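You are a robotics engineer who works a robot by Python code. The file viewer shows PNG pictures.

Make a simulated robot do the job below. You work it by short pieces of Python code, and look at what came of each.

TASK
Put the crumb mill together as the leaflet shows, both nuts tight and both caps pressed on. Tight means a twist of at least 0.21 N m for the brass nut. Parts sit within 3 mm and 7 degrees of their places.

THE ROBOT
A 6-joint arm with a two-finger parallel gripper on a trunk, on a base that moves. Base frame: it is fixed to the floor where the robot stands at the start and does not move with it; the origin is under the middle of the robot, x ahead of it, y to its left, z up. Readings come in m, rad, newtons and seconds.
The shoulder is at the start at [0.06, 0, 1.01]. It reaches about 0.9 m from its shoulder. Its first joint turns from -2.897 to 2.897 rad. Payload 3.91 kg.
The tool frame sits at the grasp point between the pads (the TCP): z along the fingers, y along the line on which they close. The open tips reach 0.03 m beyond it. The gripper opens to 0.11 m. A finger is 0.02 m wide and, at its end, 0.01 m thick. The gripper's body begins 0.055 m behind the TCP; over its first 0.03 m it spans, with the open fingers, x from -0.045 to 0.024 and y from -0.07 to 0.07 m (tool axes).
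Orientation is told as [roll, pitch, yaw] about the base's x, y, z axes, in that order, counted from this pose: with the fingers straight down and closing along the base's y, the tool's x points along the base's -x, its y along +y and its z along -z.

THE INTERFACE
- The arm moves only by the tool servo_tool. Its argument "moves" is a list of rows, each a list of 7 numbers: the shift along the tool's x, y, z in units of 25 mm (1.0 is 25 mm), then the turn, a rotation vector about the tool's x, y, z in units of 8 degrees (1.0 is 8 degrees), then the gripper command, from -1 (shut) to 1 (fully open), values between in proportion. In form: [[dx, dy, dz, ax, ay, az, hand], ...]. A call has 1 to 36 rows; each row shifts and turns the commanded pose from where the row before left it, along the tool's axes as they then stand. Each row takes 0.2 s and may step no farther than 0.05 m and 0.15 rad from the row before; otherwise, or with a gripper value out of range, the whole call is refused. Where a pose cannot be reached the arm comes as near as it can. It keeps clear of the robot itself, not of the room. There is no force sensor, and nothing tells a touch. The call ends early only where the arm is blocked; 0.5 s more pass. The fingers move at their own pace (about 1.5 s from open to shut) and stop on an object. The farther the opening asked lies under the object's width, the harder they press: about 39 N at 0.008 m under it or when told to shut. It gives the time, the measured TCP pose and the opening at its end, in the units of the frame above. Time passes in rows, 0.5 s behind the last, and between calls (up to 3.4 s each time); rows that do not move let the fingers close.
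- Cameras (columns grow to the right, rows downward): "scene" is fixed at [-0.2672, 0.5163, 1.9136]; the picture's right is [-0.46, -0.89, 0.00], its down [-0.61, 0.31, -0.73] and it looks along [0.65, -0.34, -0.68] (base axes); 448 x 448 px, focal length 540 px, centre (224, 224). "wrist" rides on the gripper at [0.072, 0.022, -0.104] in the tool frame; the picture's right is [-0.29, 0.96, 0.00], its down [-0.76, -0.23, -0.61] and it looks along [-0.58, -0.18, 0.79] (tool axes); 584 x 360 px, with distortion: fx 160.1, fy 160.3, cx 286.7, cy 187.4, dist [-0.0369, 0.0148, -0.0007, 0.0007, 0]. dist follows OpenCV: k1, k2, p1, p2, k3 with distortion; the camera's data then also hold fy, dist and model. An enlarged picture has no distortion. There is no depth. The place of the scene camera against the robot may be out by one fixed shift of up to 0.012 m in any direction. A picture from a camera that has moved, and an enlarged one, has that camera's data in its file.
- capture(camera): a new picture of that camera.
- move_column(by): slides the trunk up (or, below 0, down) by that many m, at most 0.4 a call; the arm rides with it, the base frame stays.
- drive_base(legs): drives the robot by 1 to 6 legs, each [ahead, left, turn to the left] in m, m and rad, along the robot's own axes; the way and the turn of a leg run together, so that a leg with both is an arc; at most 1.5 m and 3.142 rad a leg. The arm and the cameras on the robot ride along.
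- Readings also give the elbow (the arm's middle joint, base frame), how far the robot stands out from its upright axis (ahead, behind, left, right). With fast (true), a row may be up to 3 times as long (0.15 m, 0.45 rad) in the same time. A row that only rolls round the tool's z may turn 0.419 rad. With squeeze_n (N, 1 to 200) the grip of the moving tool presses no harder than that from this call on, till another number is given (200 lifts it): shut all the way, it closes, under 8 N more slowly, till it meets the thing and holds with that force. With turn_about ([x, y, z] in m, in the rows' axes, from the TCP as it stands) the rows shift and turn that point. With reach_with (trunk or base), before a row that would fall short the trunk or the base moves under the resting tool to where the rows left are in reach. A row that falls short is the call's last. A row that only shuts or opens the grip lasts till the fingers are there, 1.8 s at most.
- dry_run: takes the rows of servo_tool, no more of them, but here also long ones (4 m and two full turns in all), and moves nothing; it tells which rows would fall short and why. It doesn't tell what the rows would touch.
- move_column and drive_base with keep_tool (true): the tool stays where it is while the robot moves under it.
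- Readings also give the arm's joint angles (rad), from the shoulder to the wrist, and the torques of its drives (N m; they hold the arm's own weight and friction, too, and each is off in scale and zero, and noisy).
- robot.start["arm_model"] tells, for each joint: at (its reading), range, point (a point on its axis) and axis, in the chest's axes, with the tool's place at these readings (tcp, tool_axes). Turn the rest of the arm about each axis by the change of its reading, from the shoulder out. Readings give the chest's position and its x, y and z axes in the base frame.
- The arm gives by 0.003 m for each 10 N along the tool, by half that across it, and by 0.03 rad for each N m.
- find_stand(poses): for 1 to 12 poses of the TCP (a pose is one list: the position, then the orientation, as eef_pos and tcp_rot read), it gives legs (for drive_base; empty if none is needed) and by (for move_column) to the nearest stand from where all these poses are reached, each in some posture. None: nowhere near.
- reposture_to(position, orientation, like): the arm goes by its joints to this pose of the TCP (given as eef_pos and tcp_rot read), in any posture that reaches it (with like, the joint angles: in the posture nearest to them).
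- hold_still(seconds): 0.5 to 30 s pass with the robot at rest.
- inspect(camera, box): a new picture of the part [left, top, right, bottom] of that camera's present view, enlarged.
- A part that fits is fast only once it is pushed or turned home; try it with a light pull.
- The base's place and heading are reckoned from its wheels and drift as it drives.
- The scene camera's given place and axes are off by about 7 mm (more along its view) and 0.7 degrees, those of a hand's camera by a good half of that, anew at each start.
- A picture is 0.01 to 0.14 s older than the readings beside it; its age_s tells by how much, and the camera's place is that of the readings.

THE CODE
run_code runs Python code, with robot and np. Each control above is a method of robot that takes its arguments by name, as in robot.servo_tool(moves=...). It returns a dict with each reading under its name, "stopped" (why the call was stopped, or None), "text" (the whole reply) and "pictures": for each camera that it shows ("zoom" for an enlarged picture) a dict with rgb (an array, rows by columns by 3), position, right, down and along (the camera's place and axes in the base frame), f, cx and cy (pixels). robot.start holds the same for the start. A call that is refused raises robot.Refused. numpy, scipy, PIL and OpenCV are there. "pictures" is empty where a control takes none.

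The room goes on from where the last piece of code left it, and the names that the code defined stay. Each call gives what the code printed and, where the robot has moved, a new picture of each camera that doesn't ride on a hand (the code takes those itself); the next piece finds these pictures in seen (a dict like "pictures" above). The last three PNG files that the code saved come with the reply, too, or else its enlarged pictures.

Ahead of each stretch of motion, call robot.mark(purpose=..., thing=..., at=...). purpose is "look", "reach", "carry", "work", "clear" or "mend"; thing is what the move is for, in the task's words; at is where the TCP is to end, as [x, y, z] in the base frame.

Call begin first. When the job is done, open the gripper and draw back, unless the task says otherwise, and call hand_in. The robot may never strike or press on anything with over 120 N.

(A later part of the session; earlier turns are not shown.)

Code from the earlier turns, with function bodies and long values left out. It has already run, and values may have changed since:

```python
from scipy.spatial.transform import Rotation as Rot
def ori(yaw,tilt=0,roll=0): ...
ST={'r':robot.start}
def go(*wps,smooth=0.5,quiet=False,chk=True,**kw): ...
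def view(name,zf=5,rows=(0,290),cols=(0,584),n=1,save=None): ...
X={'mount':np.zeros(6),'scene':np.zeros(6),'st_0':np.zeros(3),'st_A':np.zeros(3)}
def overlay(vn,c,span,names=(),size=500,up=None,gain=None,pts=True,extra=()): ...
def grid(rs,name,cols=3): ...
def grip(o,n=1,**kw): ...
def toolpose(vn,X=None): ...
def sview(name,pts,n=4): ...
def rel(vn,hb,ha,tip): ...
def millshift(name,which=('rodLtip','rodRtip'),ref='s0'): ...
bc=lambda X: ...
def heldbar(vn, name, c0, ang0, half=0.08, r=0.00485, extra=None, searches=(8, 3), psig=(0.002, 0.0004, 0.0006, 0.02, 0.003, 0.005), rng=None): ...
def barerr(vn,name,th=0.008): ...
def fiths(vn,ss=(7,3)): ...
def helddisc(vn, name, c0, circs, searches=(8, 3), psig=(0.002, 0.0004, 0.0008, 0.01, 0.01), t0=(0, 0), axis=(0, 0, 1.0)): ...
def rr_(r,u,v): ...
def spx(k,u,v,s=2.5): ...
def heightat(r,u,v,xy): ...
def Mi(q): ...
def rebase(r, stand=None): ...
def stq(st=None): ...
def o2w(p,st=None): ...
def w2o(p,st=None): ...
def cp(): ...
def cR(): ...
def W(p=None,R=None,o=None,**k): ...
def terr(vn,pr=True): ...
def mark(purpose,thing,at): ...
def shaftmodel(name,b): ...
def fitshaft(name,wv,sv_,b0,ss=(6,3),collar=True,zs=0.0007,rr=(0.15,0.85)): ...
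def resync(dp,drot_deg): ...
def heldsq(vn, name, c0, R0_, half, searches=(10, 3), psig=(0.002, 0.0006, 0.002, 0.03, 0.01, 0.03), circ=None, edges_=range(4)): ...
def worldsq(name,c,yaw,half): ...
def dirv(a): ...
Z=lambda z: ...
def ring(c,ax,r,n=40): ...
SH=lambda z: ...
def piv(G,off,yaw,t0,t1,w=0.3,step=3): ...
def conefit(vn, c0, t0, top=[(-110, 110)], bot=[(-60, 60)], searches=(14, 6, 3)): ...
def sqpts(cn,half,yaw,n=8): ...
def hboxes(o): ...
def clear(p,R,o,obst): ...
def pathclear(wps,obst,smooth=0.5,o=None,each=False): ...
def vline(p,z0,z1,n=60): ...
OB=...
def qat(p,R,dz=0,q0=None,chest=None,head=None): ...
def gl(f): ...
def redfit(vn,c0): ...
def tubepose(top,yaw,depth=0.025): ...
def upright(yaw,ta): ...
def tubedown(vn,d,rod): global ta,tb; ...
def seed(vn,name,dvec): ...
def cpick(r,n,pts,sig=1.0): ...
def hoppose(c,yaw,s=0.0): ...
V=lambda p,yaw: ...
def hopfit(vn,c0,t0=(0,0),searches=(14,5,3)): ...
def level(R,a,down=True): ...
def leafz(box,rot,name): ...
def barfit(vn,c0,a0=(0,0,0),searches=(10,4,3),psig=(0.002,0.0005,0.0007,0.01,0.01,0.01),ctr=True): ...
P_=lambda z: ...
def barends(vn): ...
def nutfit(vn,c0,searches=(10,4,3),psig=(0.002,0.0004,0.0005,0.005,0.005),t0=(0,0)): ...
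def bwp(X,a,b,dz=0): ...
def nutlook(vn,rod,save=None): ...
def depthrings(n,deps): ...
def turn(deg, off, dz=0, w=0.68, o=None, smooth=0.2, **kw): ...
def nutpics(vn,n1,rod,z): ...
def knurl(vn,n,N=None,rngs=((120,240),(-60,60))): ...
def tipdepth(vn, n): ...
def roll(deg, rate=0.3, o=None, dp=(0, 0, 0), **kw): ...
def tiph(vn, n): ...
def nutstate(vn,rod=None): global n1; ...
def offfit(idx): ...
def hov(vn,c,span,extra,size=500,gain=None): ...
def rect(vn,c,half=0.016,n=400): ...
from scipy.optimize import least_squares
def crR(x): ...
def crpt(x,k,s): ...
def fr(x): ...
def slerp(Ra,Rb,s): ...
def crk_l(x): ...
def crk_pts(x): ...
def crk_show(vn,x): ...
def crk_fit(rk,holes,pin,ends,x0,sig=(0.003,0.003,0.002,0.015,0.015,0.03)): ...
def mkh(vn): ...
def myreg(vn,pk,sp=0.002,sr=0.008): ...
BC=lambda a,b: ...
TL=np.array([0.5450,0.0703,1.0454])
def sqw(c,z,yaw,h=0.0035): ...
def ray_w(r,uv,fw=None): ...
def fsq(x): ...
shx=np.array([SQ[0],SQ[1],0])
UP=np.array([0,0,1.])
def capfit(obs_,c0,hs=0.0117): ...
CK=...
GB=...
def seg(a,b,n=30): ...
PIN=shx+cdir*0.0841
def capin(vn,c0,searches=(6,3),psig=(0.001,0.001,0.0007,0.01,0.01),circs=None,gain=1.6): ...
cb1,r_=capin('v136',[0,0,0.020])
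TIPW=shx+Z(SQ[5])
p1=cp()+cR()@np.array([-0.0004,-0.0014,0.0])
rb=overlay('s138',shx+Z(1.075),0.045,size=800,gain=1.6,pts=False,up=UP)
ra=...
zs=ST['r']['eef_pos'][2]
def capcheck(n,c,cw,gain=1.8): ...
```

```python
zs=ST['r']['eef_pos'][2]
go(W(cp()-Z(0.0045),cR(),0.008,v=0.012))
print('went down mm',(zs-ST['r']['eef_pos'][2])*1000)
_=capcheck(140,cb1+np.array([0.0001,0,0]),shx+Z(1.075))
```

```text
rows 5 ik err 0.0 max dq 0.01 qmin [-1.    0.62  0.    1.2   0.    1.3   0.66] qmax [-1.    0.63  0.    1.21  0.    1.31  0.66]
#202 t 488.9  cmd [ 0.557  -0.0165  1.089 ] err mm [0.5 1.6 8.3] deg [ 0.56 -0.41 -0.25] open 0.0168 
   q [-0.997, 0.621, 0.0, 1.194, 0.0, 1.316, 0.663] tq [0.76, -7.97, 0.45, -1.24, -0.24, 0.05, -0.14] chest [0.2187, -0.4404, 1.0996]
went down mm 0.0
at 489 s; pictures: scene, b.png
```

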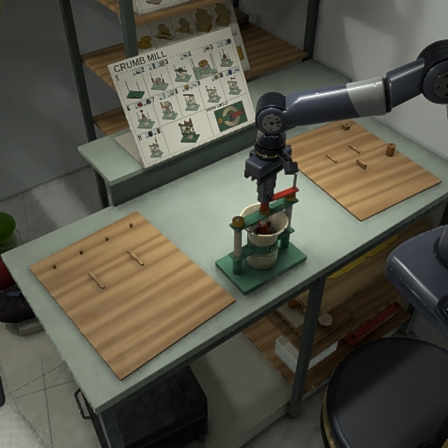

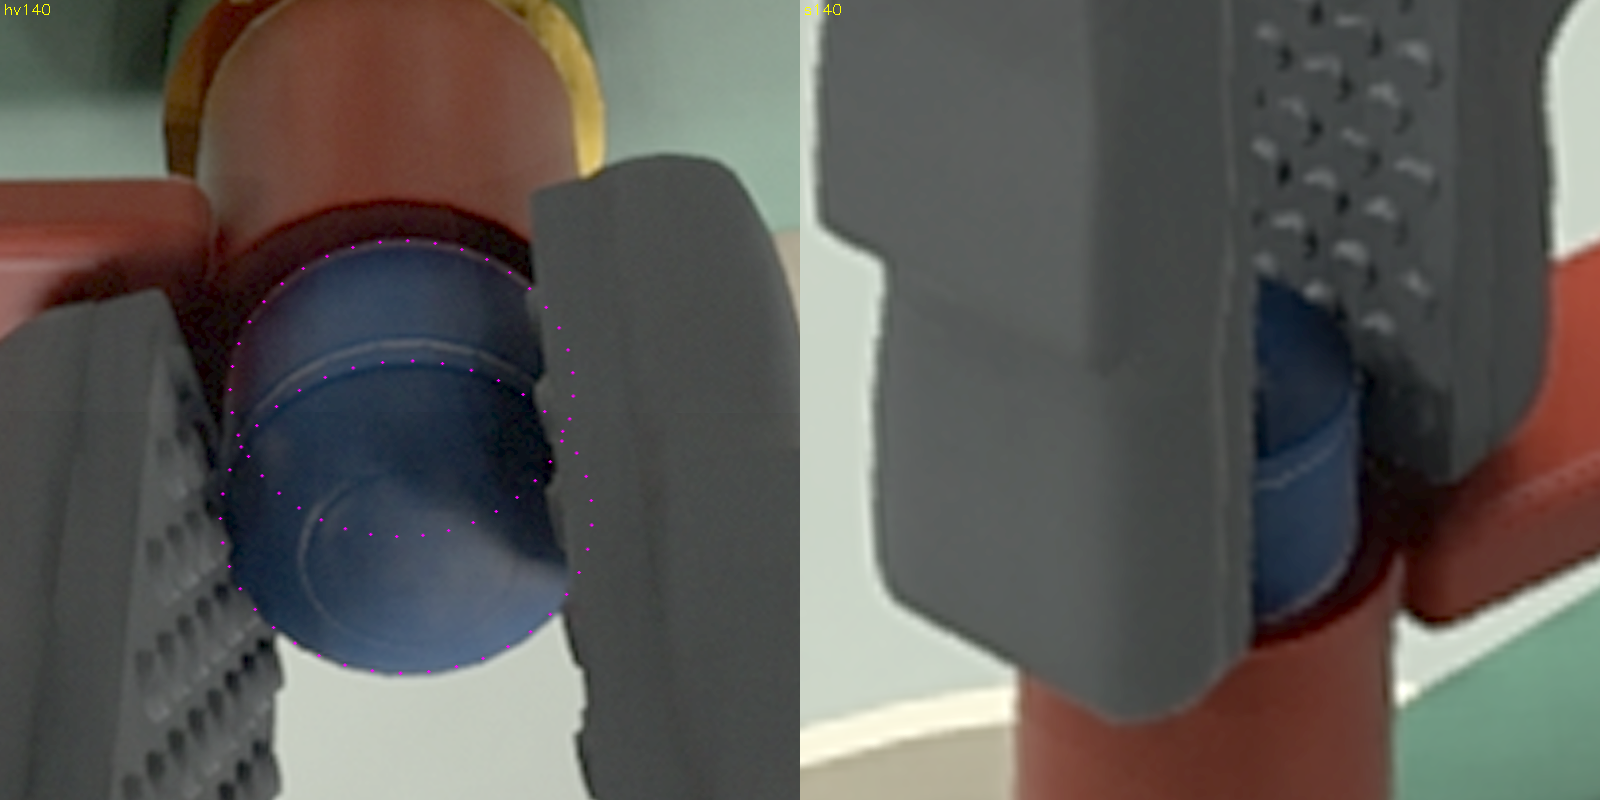

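```python
go(W(cp()+Z(0.0087),cR(),0.008,v=0.03))
go(W(cp(),cR(),0.008,T=0.4),W(cp()+Z(0.005),cR(),0.008,v=0.012),squeeze_n=1.5)
_=capcheck(141,cb1+np.array([0.0001,0,0]),shx+Z(1.075))
```

```text
rows 4 ik err 0.0 max dq 0.01 qmin [-1.    0.62  0.    1.19  0.    1.31  0.66] qmax [-1.    0.63  0.    1.2   0.    1.33  0.66]
#203 t 489.8  cmd [ 0.557  -0.0165  1.0977] err mm [0.3 1.5 0.1] deg [ 0.16 -0.13 -0.31] open 0.0168 
   q [-0.998, 0.62, 0.0, 1.19, -0.002, 1.326, 0.665] tq [0.48, -17.24, 0.54, -6.74, -0.2, 0.21, -0.13] chest [0.2182, -0.4375, 1.0995]
rows 7 ik err 0.0 max dq 0.01 qmin [-0.99  0.61  0.    1.19  0.    1.33  0.66] qmax [-0.99  0.62  0.    1.2   0.    1.34  0.66]
#204 t 491.3  cmd [ 0.557  -0.0165  1.1027] err mm [ 0.   0.2 -1.5] deg [ 0.06 -0.16 -0.2 ] open 0.0178 
   q [-0.997, 0.616, 0.0, 1.189, -0.002, 1.332, 0.663] tq [-0.02, -20.23, 0.3, -8.85, -0.18, 0.11, -0.12] chest [0.2184, -0.4372, 1.0997]
at 491 s; pictures: scene, b.png
```

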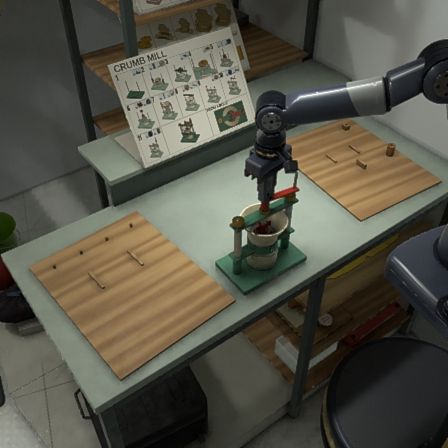

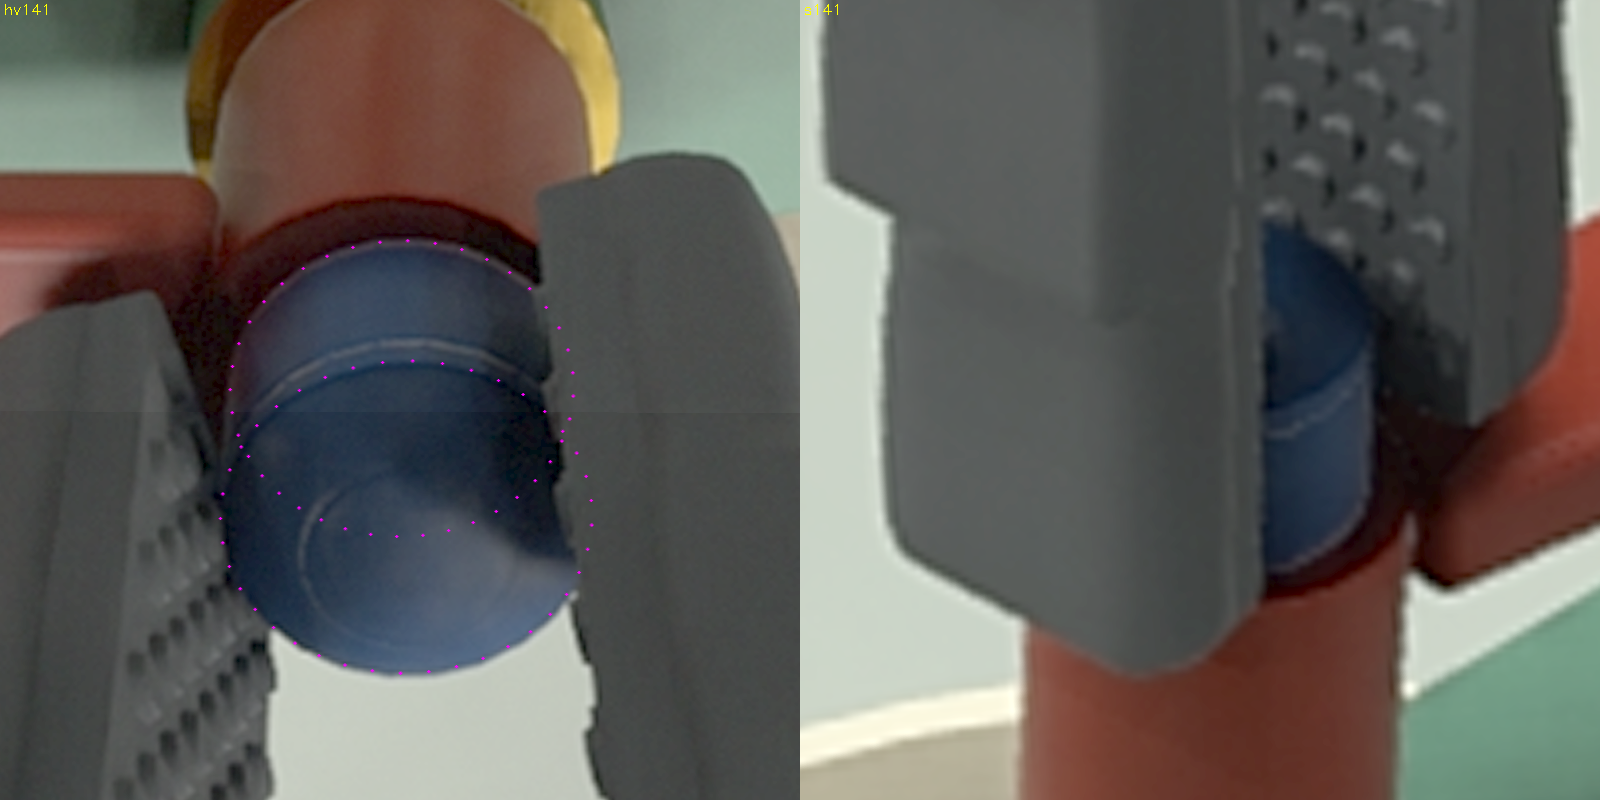

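```python
go(W(cp()-Z(0.0055),cR(),0.008,v=0.015))
_=capcheck(142,cb1+np.array([0.0001,0,0]),shx+Z(1.075))
sview('s142b',[SH(1.0)],n=4)
grid([overlay('s135',shx+Z(1.03),0.10,size=600,gain=1.6,pts=False,up=UP),overlay('s142b',shx+Z(1.03),0.10,size=600,gain=1.6,pts=False,up=UP)],'c.png',2)
```

```text
rows 5 ik err 0.0 max dq 0.01 qmin [-0.99  0.61  0.    1.19  0.    1.32  0.66] qmax [-0.99  0.62  0.    1.2   0.    1.34  0.66]
#205 t 492.6  cmd [ 0.557  -0.0165  1.0972] err mm [-1.   0.9  0.5] deg [ 0.2  -0.23 -0.2 ] open 0.0179 
   q [-0.998, 0.62, 0.0, 1.192, -0.002, 1.323, 0.665] tq [-0.04, -16.23, 0.41, -6.16, -0.15, 0.11, -0.14] chest [0.2182, -0.4375, 1.0999]
at 493 s; pictures: scene, b.png, c.png
```

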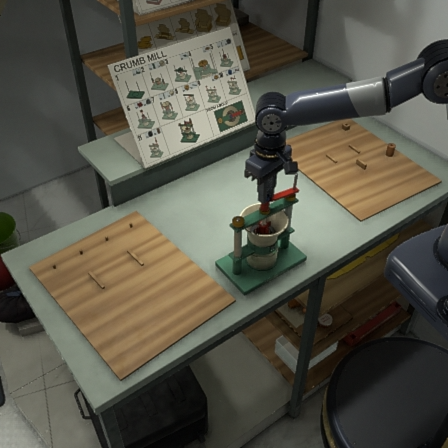

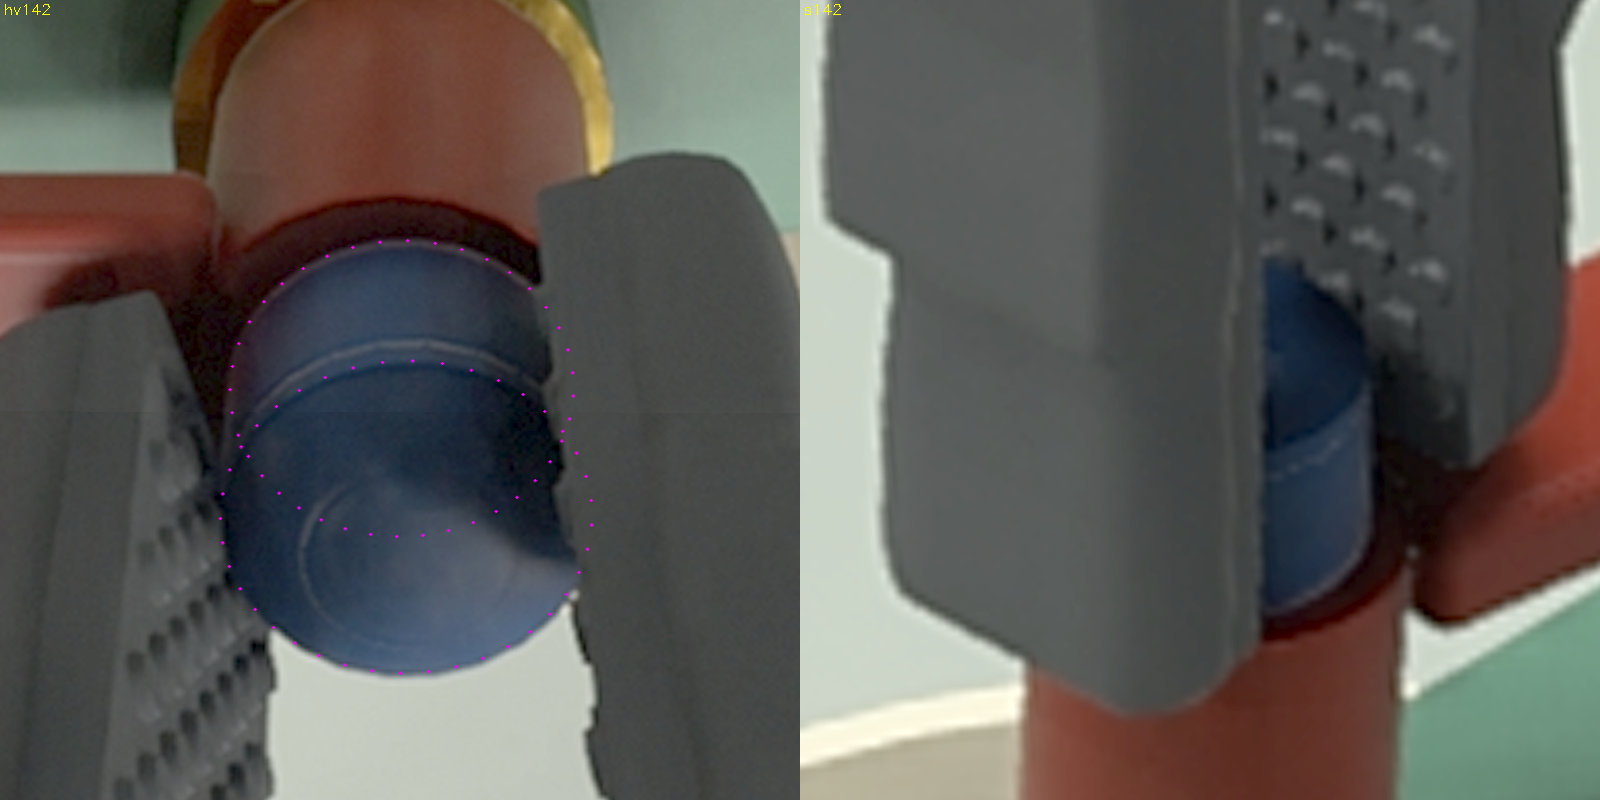

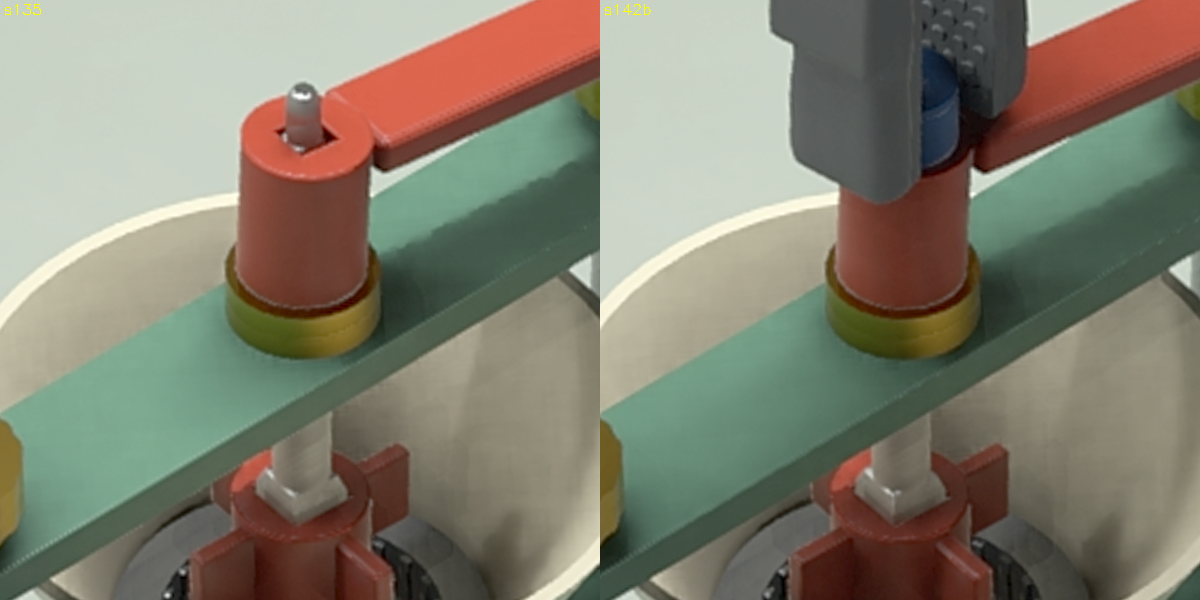

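```python
OB['bcap']=(seg(shx+Z(1.066),shx+Z(1.073),5),0.009)
p0=cp().copy(); Rn=cR().copy(); Rb=ori(12)
pw=np.r_[GB[:2],0.8965]+np.array([0.0025,0.0,0.002])
wps=[W(p0+Z(0.030),Rn,0.036,v=0.12),W(p0+np.array([0.04,-0.018,0.060]),ori(20),0.04,v=0.2),W(np.array([0.68,-0.17,1.135]),ori(18),0.044,v=0.24),
     W(np.array([0.775,-0.52,1.03]),ori(13),0.044,v=0.24),W(pw+np.array([-0.001,0.008,0.07]),Rb,0.044,v=0.2),W(pw+Z(0.032),Rb,0.044,v=0.08)]
pathclear(wps,{k:OB[k] for k in('bcap','crank','cpin','wall','wgrip')},0.5,o=0.04)
mark('clear','blue cap',p0+Z(0.03))
grip(0.034,squeeze_n=25)
mark('reach','wooden grip',pw)
go(*wps)
view('v143',save='a.png'); mkh('v143'); sview('s143',[SH(1.06),PIN+Z(1.09)])
GC={'H':(0,0.0047,[(0,360)]),'O':(0,0.0127,[(100,260)])}
helddisc('v143','Hwg',np.array([0,0,0.042]),GC,searches=(25,8,3),psig=(0.003,0.003,0.001,0.005,0.005)); g0=X['Hwg'][:3].copy()
grid([hov('v143',g0,0.06,[ring(g0,UP,0.0047),ring(g0,UP,0.0129),ring(g0+Z(0.0383),UP,0.0129)],600,1.3),overlay('s143',(shx+PIN)/2+Z(1.07),0.14,size=600,gain=1.4,pts=False)],'b.png',2)
```

```text
{'bcap': (np.float64(10.0), 'fL', 0), 'crank': (np.float64(1.5), 'fR', 0), 'cpin': (np.float64(34.6), 'fR', 3), 'wall': (np.float64(67.1), 'palm', 21), 'wgrip': (np.float64(11.0), 'fL', 21)}
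#206 t 493.1  cmd [ 0.557  -0.0165  1.0972] err mm [ 0.   2.3 -1.8] deg [ 0.09 -0.27 -0.2 ] open 0.0338 
   q [-0.998, 0.621, 0.0, 1.194, -0.002, 1.319, 0.665] tq [0.67, -19.12, 0.6, -7.01, -0.18, 0.04, -0.18] chest [0.2183, -0.4373, 1.0997]
rows 22 ik err 0.0 max dq 0.1 qmin [-0.99  0.48  0.    1.1   0.    1.   -0.56] qmax [0.36 0.92 0.   1.44 0.   1.46 0.66]
#207 t 498.6  cmd [ 0.7786 -0.6334  0.9305] err mm [-4.4  0.  -2.5] deg [ 0.16  0.09 -0.22] open 0.0439 
   q [0.365, 0.913, 0.0, 1.248, 0.003, 0.983, -0.562] tq [0.39, -21.63, 0.32, -5.92, -0.21, 0.02, -0.14] chest [0.2185, -0.4407, 1.0985]
Hwg [-2.24  0.35 41.44  0.23 -0.43] +- [0.37 0.1  0.61 4.78 4.86]
cost 10.7 n 37 bad: {}
at 499 s; pictures: scene, a.png, b.png
```

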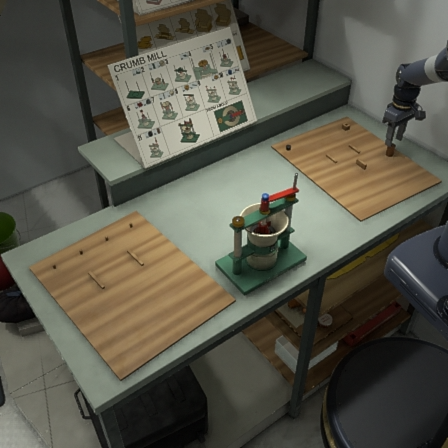

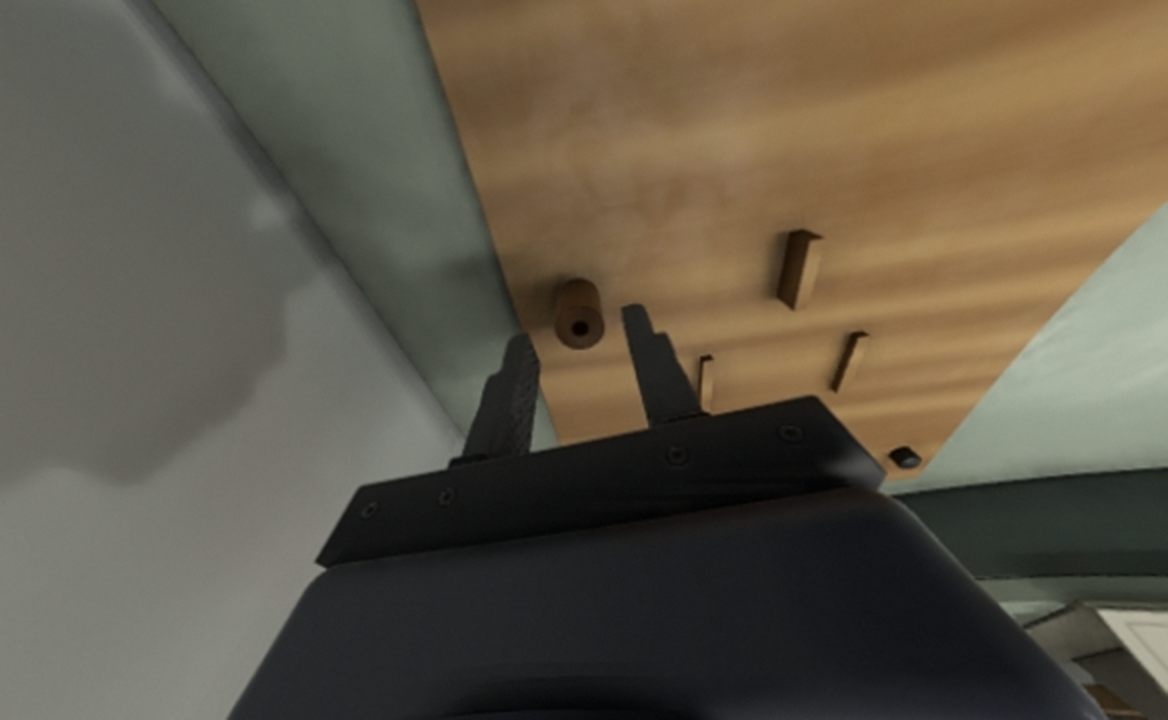

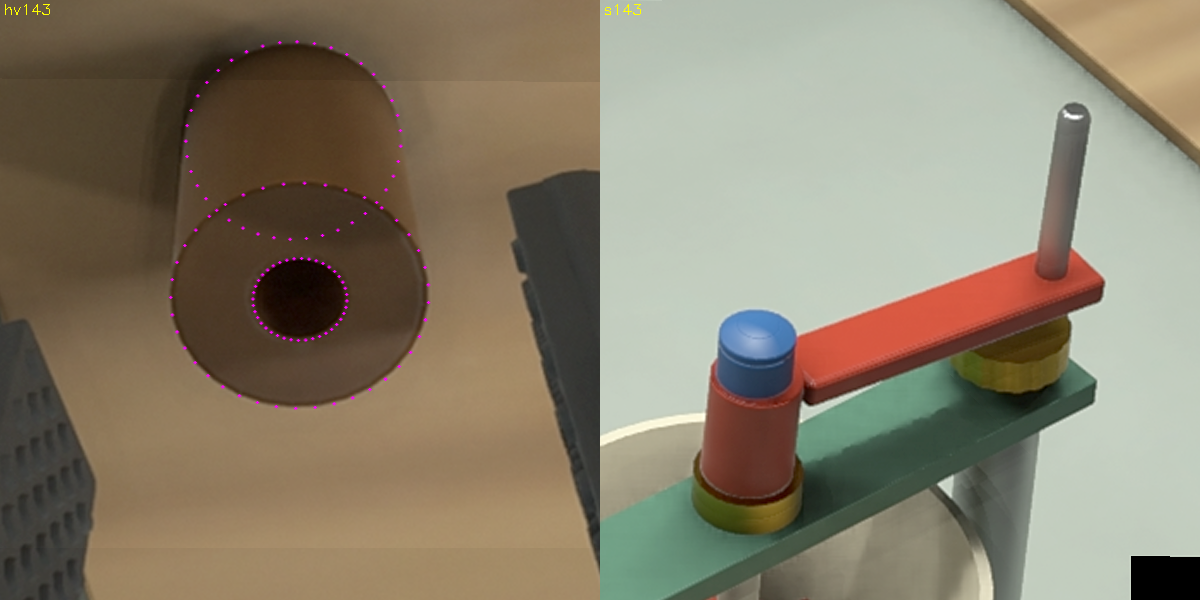

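```python
p=cp()+cR()@np.array([-0.0024,0.0003,0.0325])
mark('reach','wooden grip',p)
go(W(cp()+cR()@np.array([-0.0022,0.0003,0.011]),cR(),0.041,v=0.06),W(p,cR(),0.036,v=0.06))
grip(0.017,squeeze_n=25)
view('v144',rows=(110,230),cols=(230,350)); mkh('v144')
helddisc('v144','Hwg',np.array([0,0,0.009]),{'H':(0,0.0047,[(0,360)]),'O':(0,0.0127,[(130,230)])},searches=(14,5,3),psig=(0.002,0.001,0.001,0.005,0.005)); g1=X['Hwg'][:3].copy()
PT=PIN+Z(1.114)
r1=hov('v144',g1+Z(0.01),0.06,[ring(g1,UP,0.0047),ring(g1,UP,0.0129),ring(g1+Z(0.0383),UP,0.0129)],600,1.5)
r2=overlay('v137',PT-Z(0.02),0.08,size=600,gain=1.2,pts=False,up=UP,extra=[np.array([PT,PIN+Z(1.0655),TIPW])])
r3=overlay('s143',PT-Z(0.02),0.08,size=600,gain=1.4,pts=False,up=UP,extra=[np.array([PT,PIN+Z(1.0655)])])
grid([r1,r2,r3],'b.png',3)
```

```text
rows 6 ik err 0.0 max dq 0.02 qmin [ 0.36  0.92  0.    1.23  0.    0.94 -0.56] qmax [ 0.36  0.98  0.    1.23  0.    0.99 -0.56]
#208 t 500.1  cmd [ 0.7809 -0.6327  0.898 ] err mm [-3.1 -0.  -1.8] deg [ 0.25  0.22 -0.22] open 0.0356 
   q [0.361, 0.976, 0.0, 1.243, 0.003, 0.929, -0.559] tq [0.15, -21.03, 0.45, -5.5, -0.2, 0.0, -0.09] chest [0.2185, -0.4408, 1.0985]
#209 t 501.1  cmd [ 0.7809 -0.6327  0.898 ] err mm [-3.4  0.4 -1.7] deg [ 0.02 -0.11 -0.28] open 0.0243 
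   q [0.361, 0.972, 0.0, 1.248, 0.0, 0.92, -0.555] tq [-0.1, -21.32, 0.41, -6.03, -0.3, 0.15, -0.1] chest [0.2185, -0.4408, 1.0985]
Hwg [-0.13 -0.1   9.53  1.37  1.96] +- [0.4  0.11 0.53 4.95 5.14]
cost 12.4 n 35 bad: {('hv144', 'HwgH0'): 1.7}
at 501 s; pictures: scene, b.png
```

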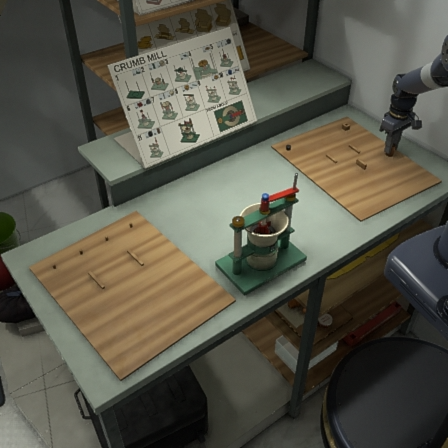

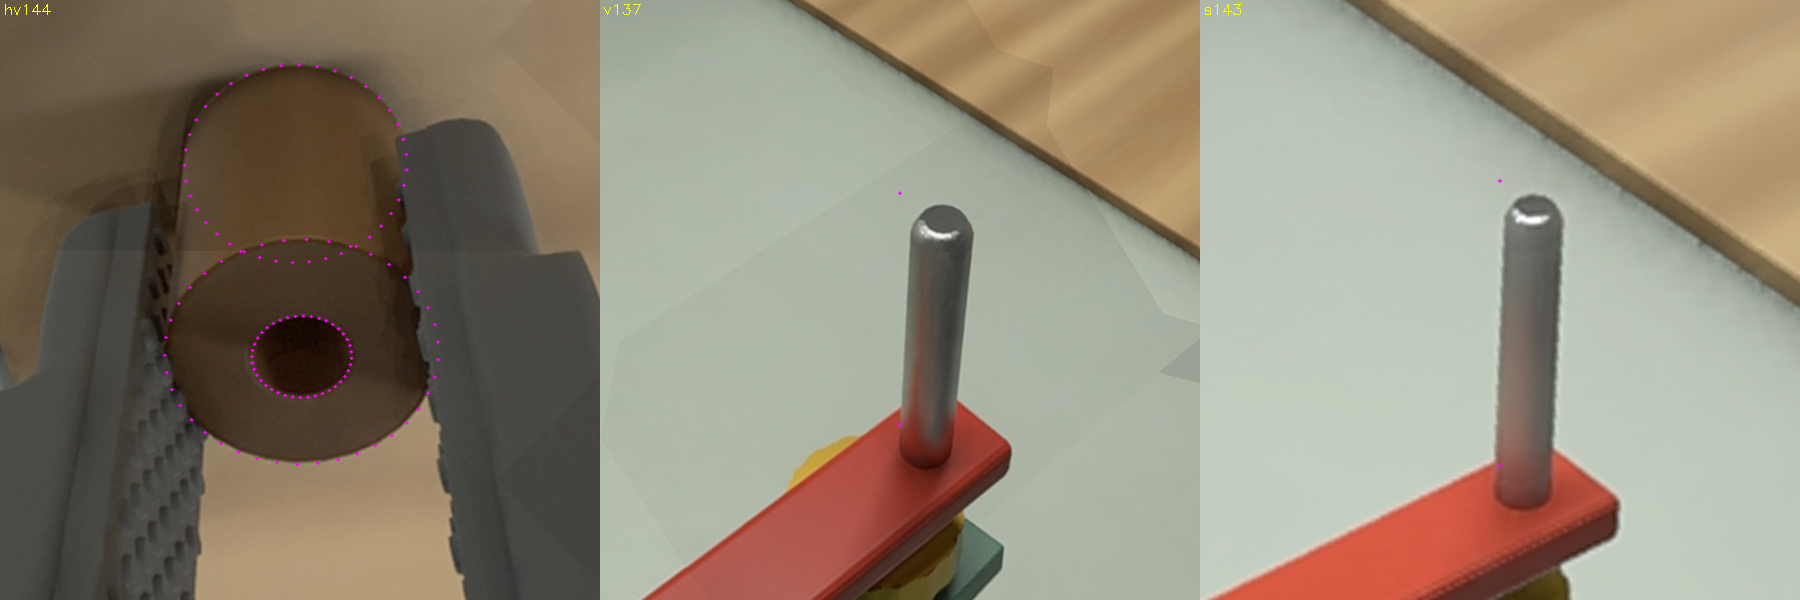

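```python
rt=overlay('v137',shx+Z(1.075),0.05,size=600,gain=1.3,pts=False)
rl=overlay('v137',TL,0.05,size=600,gain=1.0,pts=False,extra=[ring(TL,UP,0.003)])
sel=rl['rgb'].astype(float); msk=(sel.min(2)>150)&(np.abs(sel[...,0]-sel[...,2])<25); msk[:200]=0;msk[400:]=0;msk[:,:200]=0;msk[:,400:]=0
yy,xx=np.nonzero(msk); print(xx.mean(),yy.mean(),len(xx))
fw7,iv7=myreg('v137',[(rt,(284,293),TIPW,0.0002),(rl,(xx.mean(),yy.mean()),TL,0.0003)])
def fck(x):
    R=Rot.from_euler('ZYX',x[:3]).as_matrix(); o=shx+Z(1.052)+x[3:6]
    top=o+R@np.array([0.0841,0,0.0135+0.04835]); bot=o+R@np.array([0.0841,0,0.0135]); out=[]
    for r,uv,f_,p in ((r2,(342,218),fw7,top),(r2,(326,448),fw7,bot),(r3,(332,206),None,top),(r3,(323,490),None,bot)):
        t,d=ray_w(r,uv,f_); out+=list(np.cross(p-t,d)/0.0003)
    fck.o=(top,bot,R[:,2]); return np.r_[out,x[3:6]/np.array([0.0004,0.0004,0.001]),x[2]/0.02]
s=least_squares(fck,np.r_[np.radians(-85),0.03,0,0,0,0],x_scale=0.001); fck(s.x); PTOP,PBOT,PAX=fck.o
print(np.degrees(s.x[:3]).round(2),(s.x[3:]*1000).round(2),s.cost,PTOP,PBOT,PAX)
grid([rl],'b.png',1)
```

```text
298.672305764411 291.5043859649123 3192
reg v137 [ 1.34  1.49 -1.52] [-0.15 -0.1   0.21] cost 1.1
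[-85.84   1.44   0.5 ] [-0.01  0.12 -0.62] 16.3246178796069 [ 0.5639 -0.0932  1.1111] [ 0.5642 -0.0919  1.0628] [-0.0068 -0.0257  0.9996]
at 501 s; pictures: b.png
```

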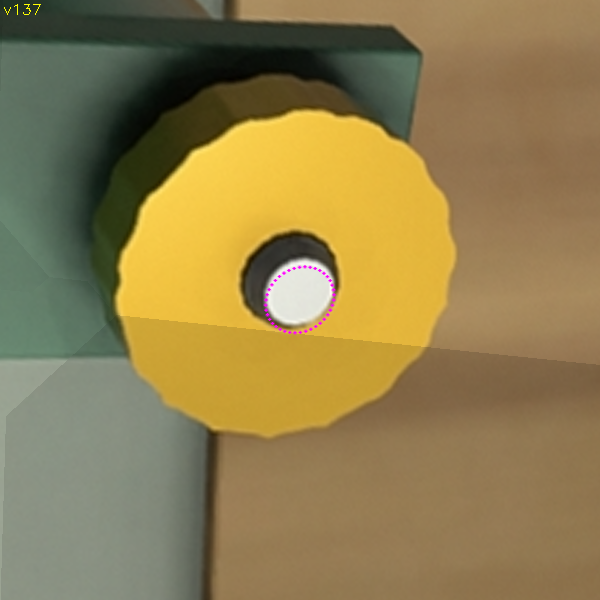

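```python
def lean(R,ax): 
    v=np.cross([0,0,1.],ax/np.linalg.norm(ax)); return Rot.from_rotvec(v).as_matrix()@R
p0=cp().copy(); Rf=lean(ori(20),PAX); gb=g1+Z(0.0383)
pf=PTOP+PAX*0.018-Rf@gb+Z(0.0012)
wps=[W(p0+Z(0.03),cR(),0.017,v=0.1),W(p0+np.array([-0.02,0.07,0.13]),ori(13),0.017,v=0.22),W(np.array([0.66,-0.27,1.17]),ori(17),0.017,v=0.24),
     W(pf+np.array([0.016,-0.03,0.016]),Rf,0.017,v=0.2),W(pf,Rf,0.017,v=0.07)]
print(pf)
mark('carry','wooden grip',PBOT+PAX*0.048)
go(*wps)
view('v145',save='a.png'); mkh('v145'); sview('s145',[PTOP],n=5)
helddisc('v145','Hwg',g1,{'H':(0,0.0047,[(0,360)]),'O':(0,0.0127,[(130,230)]),'B':(0.0383,0.0127,[(-60,60)])},searches=(6,3),psig=(0.001,0.001,0.0005,0.01,0.01)); g2=X['Hwg'].copy()
tp,tR=toolpose('v145'); gbw=tp+tR@(g2[:3]+Z(0.0383)); print(gbw, tR[:,2], tR.T@(PTOP-gbw))
ra=overlay('v145',PTOP-PAX*0.01,0.06,size=800,gain=1.3,pts=False,extra=[ring(PTOP,PAX,0.0024),ring(PBOT,PAX,0.0036),ring(gbw,PAX,0.0127)])
rb=overlay('s145',PTOP+PAX*0.005,0.06,size=800,gain=1.4,pts=False,up=PAX,extra=[ring(PTOP,PAX,0.0024),ring(gbw,PAX,0.0127)])
grid([ra,rb],'b.png',2)
```

```text
[ 0.5633 -0.0948  1.1781]
rows 21 ik err 0.0 max dq 0.1 qmin [-0.88  0.3   0.    1.23  0.    0.94 -0.55] qmax [0.36 0.97 0.   1.48 0.01 1.47 0.54]
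#210 t 506.4  cmd [ 0.5615 -0.1021  1.1781] err mm [-1.5 -0.7 -0. ] deg [-0.16 -0.04 -0.76] open 0.0243 
   q [-0.874, 0.37, 0.0, 1.311, 0.01, 1.436, 0.548] tq [0.4, -14.4, 0.33, -7.79, -0.13, -0.01, -0.1] chest [0.2194, -0.4378, 1.0991]
Hwg [-0.26 -0.15  9.53 -0.99 15.28] +- [0.26 0.08 0.33 2.01 3.15]
cost 29.8 n 43 bad: {('hv145', 'HwgH0'): 1.7, ('hv145', 'HwgB0'): 4.8}
[ 0.5633 -0.0946  1.1292] [ 0.0063  0.0227 -0.9997] [-0.0008  0.0008  0.0181]
at 506 s; pictures: scene, a.png, b.png
```

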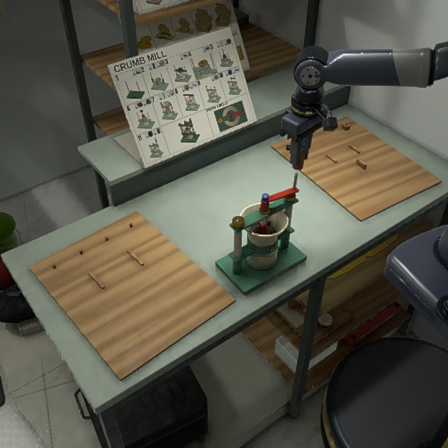

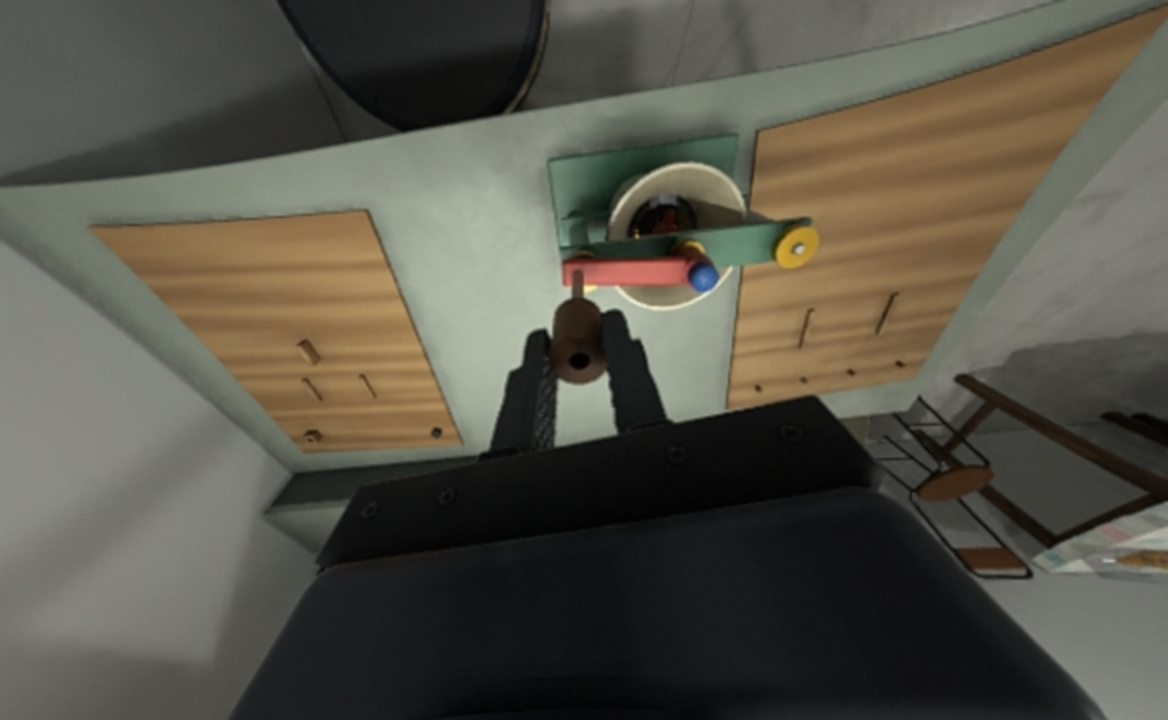

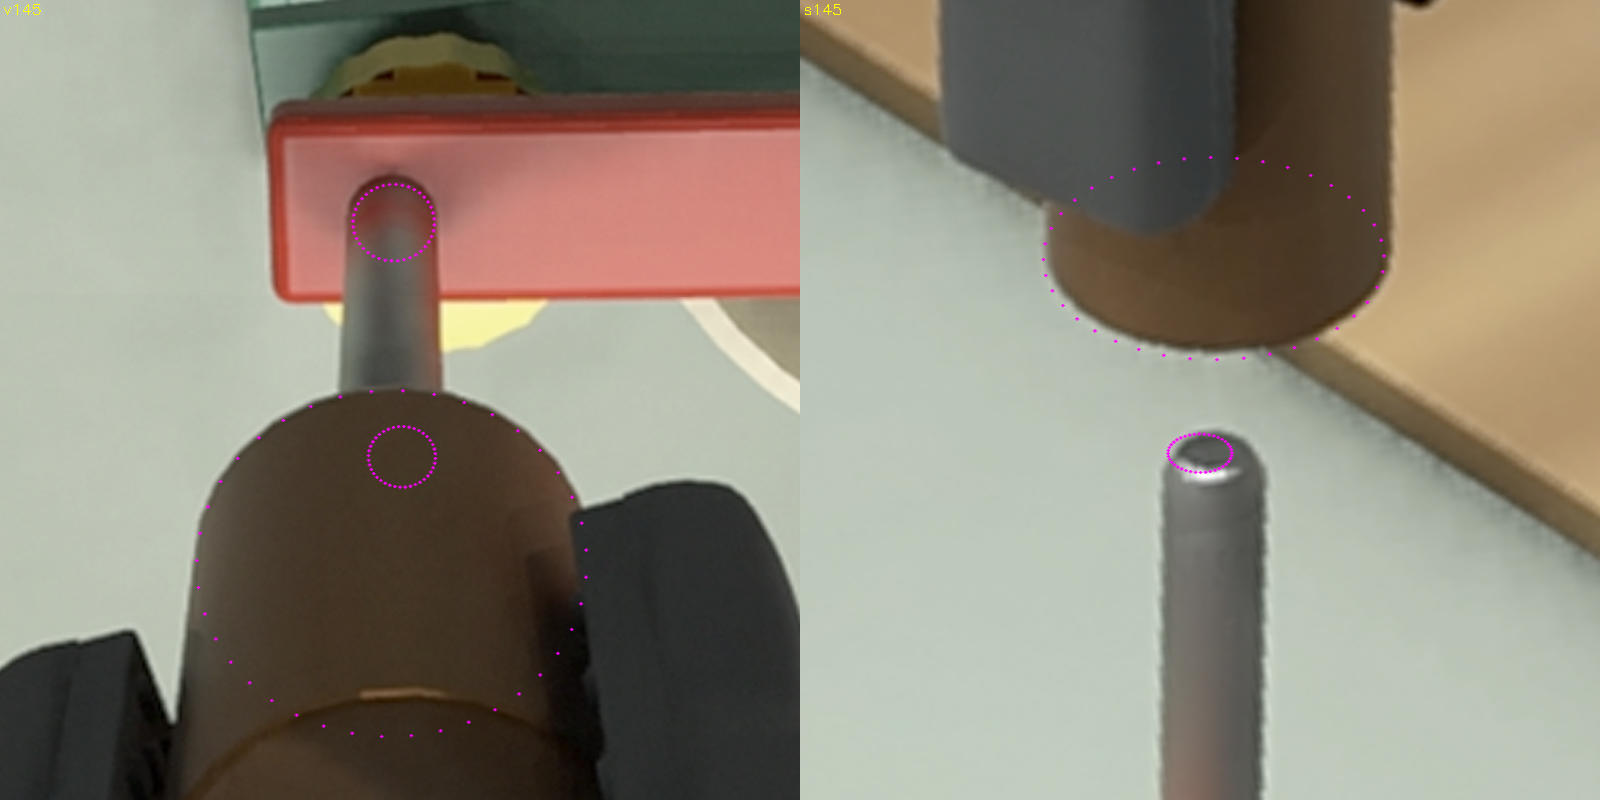

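```python
p1=cp()+cR()@np.array([-0.0002,0.0002,0.0]); t2=ST['r']['joint torques'][1]; zax=cR()[:,2]
go(W(p1+zax*0.012,cR(),0.017,v=0.05),W(p1+zax*0.024,cR(),0.017,v=0.03))
dt=ST['r']['joint torques'][1]-t2; ez=ST['r']['eef_pos'][2]-cp()[2]; print(dt,ez)
sview('s146',[PTOP],n=4)
grid([overlay('s146',PTOP,0.08,size=600,gain=1.4,pts=False,up=PAX)],'b.png',1)
```

```text
rows 6 ik err 0.0 max dq 0.02 qmin [-0.88  0.37  0.    1.32  0.01  1.37  0.53] qmax [-0.87  0.39  0.    1.36  0.01  1.43  0.53]
#211 t 507.9  cmd [ 0.5618 -0.1013  1.1541] err mm [-0.5  0.6 -2.3] deg [-0.19  0.07 -0.76] open 0.0243 
   q [-0.878, 0.391, 0.0, 1.36, 0.009, 1.368, 0.55] tq [0.06, -14.18, 0.7, -7.69, -0.15, -0.06, -0.12] chest [0.2195, -0.4377, 1.0991]
0.22000000000000064 -0.0023182380717967632
at 508 s; pictures: scene, b.png
```

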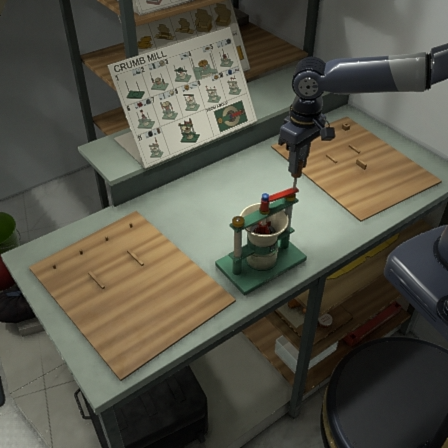

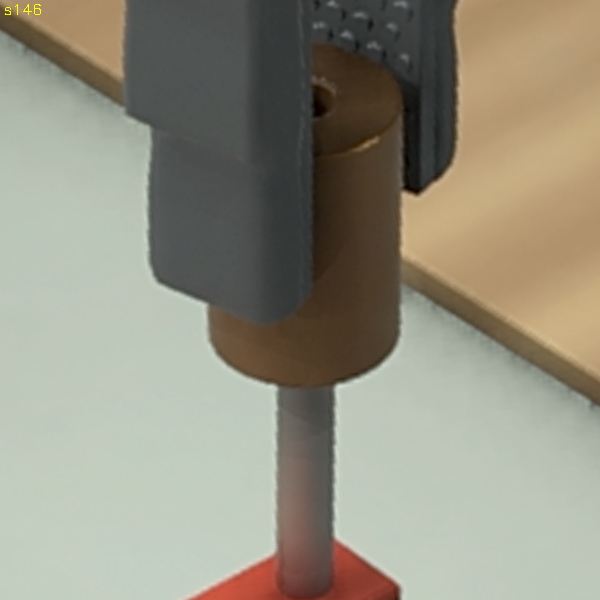

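```python
go(W(cp()+zax*0.034,cR(),0.017,v=0.06),W(cp()+zax*0.0405,cR(),0.017,v=0.02))
view('v147',rows=(110,230),cols=(230,350)); mkh('v147'); sview('s147',[PBOT+Z(0.02)],n=4)
grid([hov('v147',g1+Z(0.01),0.06,[ring(g1,UP,0.0047),ring(g1,UP,0.0129)],700,1.5),overlay('s147',PBOT+Z(0.02),0.08,size=700,gain=1.4,pts=False,up=PAX)],'b.png',2)
```

```text
rows 7 ik err 0.0 max dq 0.03 qmin [-0.88  0.39  0.    1.37  0.01  1.26  0.53] qmax [-0.88  0.42  0.    1.44  0.01  1.36  0.53]
#212 t 509.5  cmd [ 0.562  -0.1002  1.1136] err mm [-0.   0.3 -0.6] deg [-0.03 -0.06 -0.65] open 0.0243 
   q [-0.88, 0.428, 0.0, 1.433, 0.009, 1.257, 0.55] tq [-0.16, -14.26, 0.61, -7.21, -0.12, -0.12, -0.12] chest [0.2195, -0.4377, 1.0991]
at 509 s; pictures: scene, b.png
```

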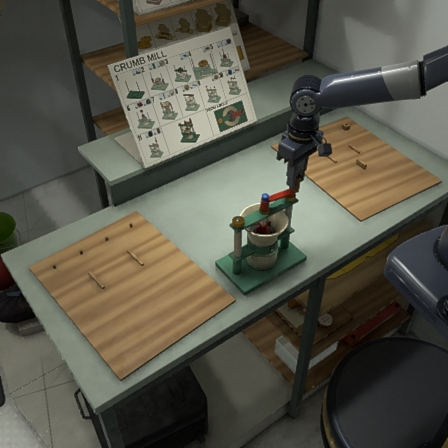

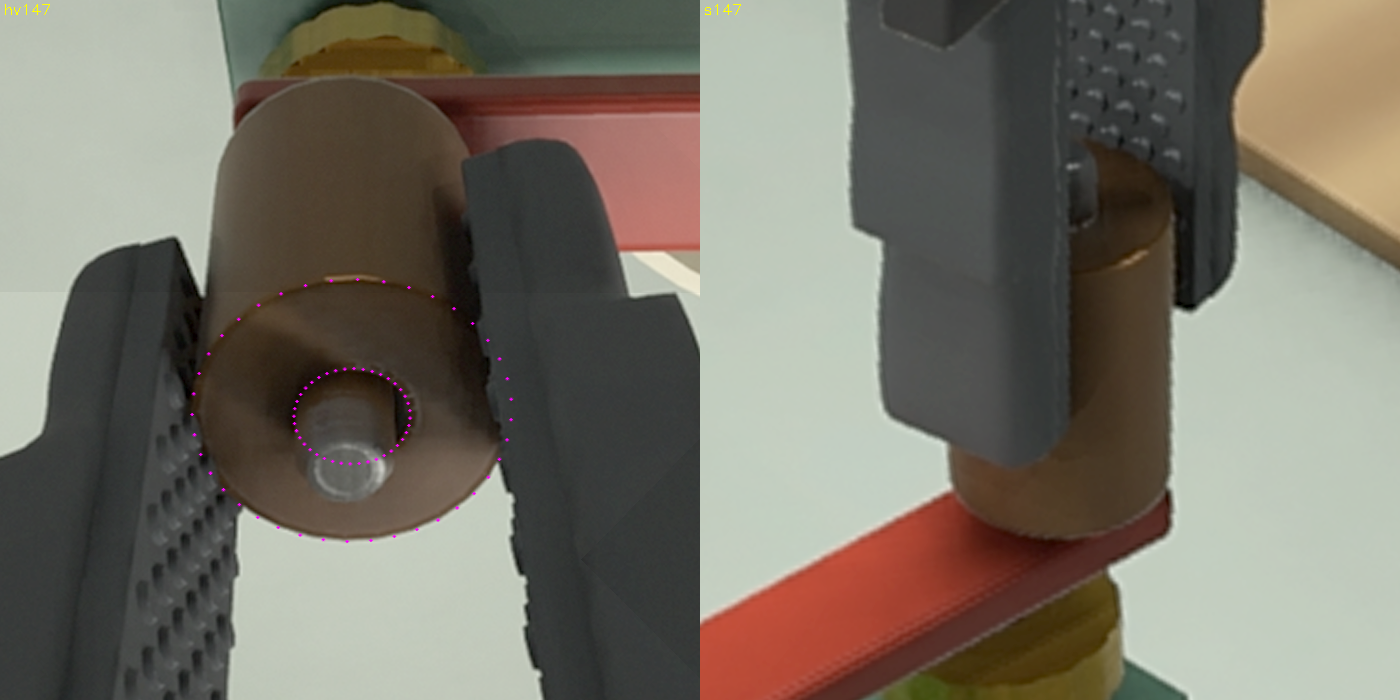

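```python
def longrow(p,R,o=0.03):
    d=cR().T@(p-cp())/0.025; a=Rot.from_matrix(cR().T@R).as_rotvec()/np.radians(8); return [list(d)+list(a)+[o/0.055-1]]
Rk=ori(9)
for dx in (0,0.003,0.005,0.008):
    pk=np.r_[CK[:2],0.8815]+np.array([dx,0,0])
    r=robot.dry_run(moves=longrow(pk,Rk)); print(dx,qat(pk,Rk,0),r['text'][:300])
print([ (j['range']) for j in robot.start['arm_model']['joints']] if 'joints' in robot.start['arm_model'] else robot.start['arm_model'])
```

```text
0 (array([-0.13,  1.45,  0.29,  0.  ,  1.4 , -0.02]), 0.0) every row is in reach
0.003 (array([-0.13,  1.47,  0.25,  0.  ,  1.42, -0.02]), 0.0) every row is in reach
0.005 (array([-0.13,  1.48,  0.22,  0.  ,  1.44, -0.02]), 0.0) every row is in reach
0.008 (array([-0.13,  1.51,  0.18,  0.  ,  1.46, -0.02]), 0.0) every row is in reach
{'at': [0.89029, 0.25936, 0.0, 1.35507, 0.0, 1.52699, -0.89047], 'range': [[-2.86234, 2.86234], [-1.46608, 2.05949], [0.0, 0.0], [0.03491, 2.6529], [-2.86234, 2.86234], [-2.00713, 2.00713], [-3.00197, 3.00197]], 'point': [[0.0598, 0.0001, -0.1655], [0.0598, 0.0001, 0.0002], [0.0774, -0.0216, 0.1057], [0.1002, -0.0499, 0.3597], [0.167, -0.1323, 0.3251], [0.3106, -0.3098, 0.3151], [0.3106, -0.3098, 0.2451]], 'axis': [[0.0002, -0.0001, -1.0], [0.7773, 0.6291, 0.0001], [0.0, 0.0, 0.0], [0.7773, 0.6291, 0.0001], [0.6285, -0.7766, -0.0435], [0.7773, 0.6291, 0.0], [0.0002, -0.0002, -1.0]], 'slides': [False, False, False, False, False, False, False], 'tcp': [0.3106, -0.3098, 0.1101], 'tool_axes': [[-1.0, 0.0, -0.0002], [0.0, 1.0, -0.0002], [0.0002, -0.0002, -1.0]]}
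at 509 s; pictures: scene
```

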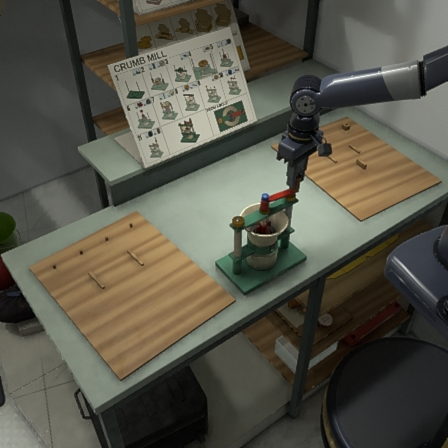

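```python
p0=cp().copy(); Rn=cR().copy()
pk=np.r_[CK[:2],0.8792]+np.array([0.0025,0.0005,0.002])
wps=[W(p0-zax*0.040,Rn,0.042,v=0.12),W(p0+np.array([0.05,-0.035,0.055]),ori(19),0.04,v=0.2),W(np.array([0.80,-0.245,1.09]),ori(14),0.036,v=0.24),
     W(pk+np.array([-0.025,0.012,0.075]),Rk,0.036,v=0.22),W(pk+Z(0.025),Rk,0.036,v=0.08)]
mark('clear','wooden grip',p0-zax*0.04)
grip(0.042)
mark('reach','black cap',pk)
go(*wps)
view('v148',save='a.png'); mkh('v148'); sview('s148',[SH(1.06),PIN+Z(1.09)])
grid([hov('v148',np.array([0,0,0.045]),0.05,[ring(np.array([0,0,0.0435]),UP,0.0088),ring(np.array([0,0,0.055]),UP,0.0088)],600,1.6),overlay('s148',(shx+PIN)/2+Z(1.07),0.14,size=600,gain=1.4,pts=False)],'b.png',2)
```

```text
#213 t 510.1  cmd [ 0.562  -0.1002  1.1136] err mm [ 0.1 -0.2 -1.1] deg [ 0.01  0.01 -0.13] open 0.0423 
   q [-0.878, 0.428, 0.0, 1.435, 0.009, 1.257, 0.541] tq [0.63, -14.91, 0.27, -7.23, -0.19, -0.03, -0.23] chest [0.2195, -0.4378, 1.0991]
rows 20 ik err 0.0 max dq 0.13 qmin [-0.88  0.4   0.    0.26  0.    1.27 -0.02] qmax [-0.13  1.43  0.    1.43  0.01  1.46  0.53]
#214 t 515.0  cmd [ 0.9608 -0.3554  0.9062] err mm [-2.1 -1.9 -2.7] deg [ 0.17  0.02 -0.66] open 0.0363 
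   q [-0.129, 1.415, 0.0, 0.29, 0.003, 1.436, -0.007] tq [0.39, -28.0, 0.36, -7.55, -0.26, 0.04, -0.1] chest [0.2201, -0.4391, 1.0987]
at 515 s; pictures: scene, a.png, b.png
```

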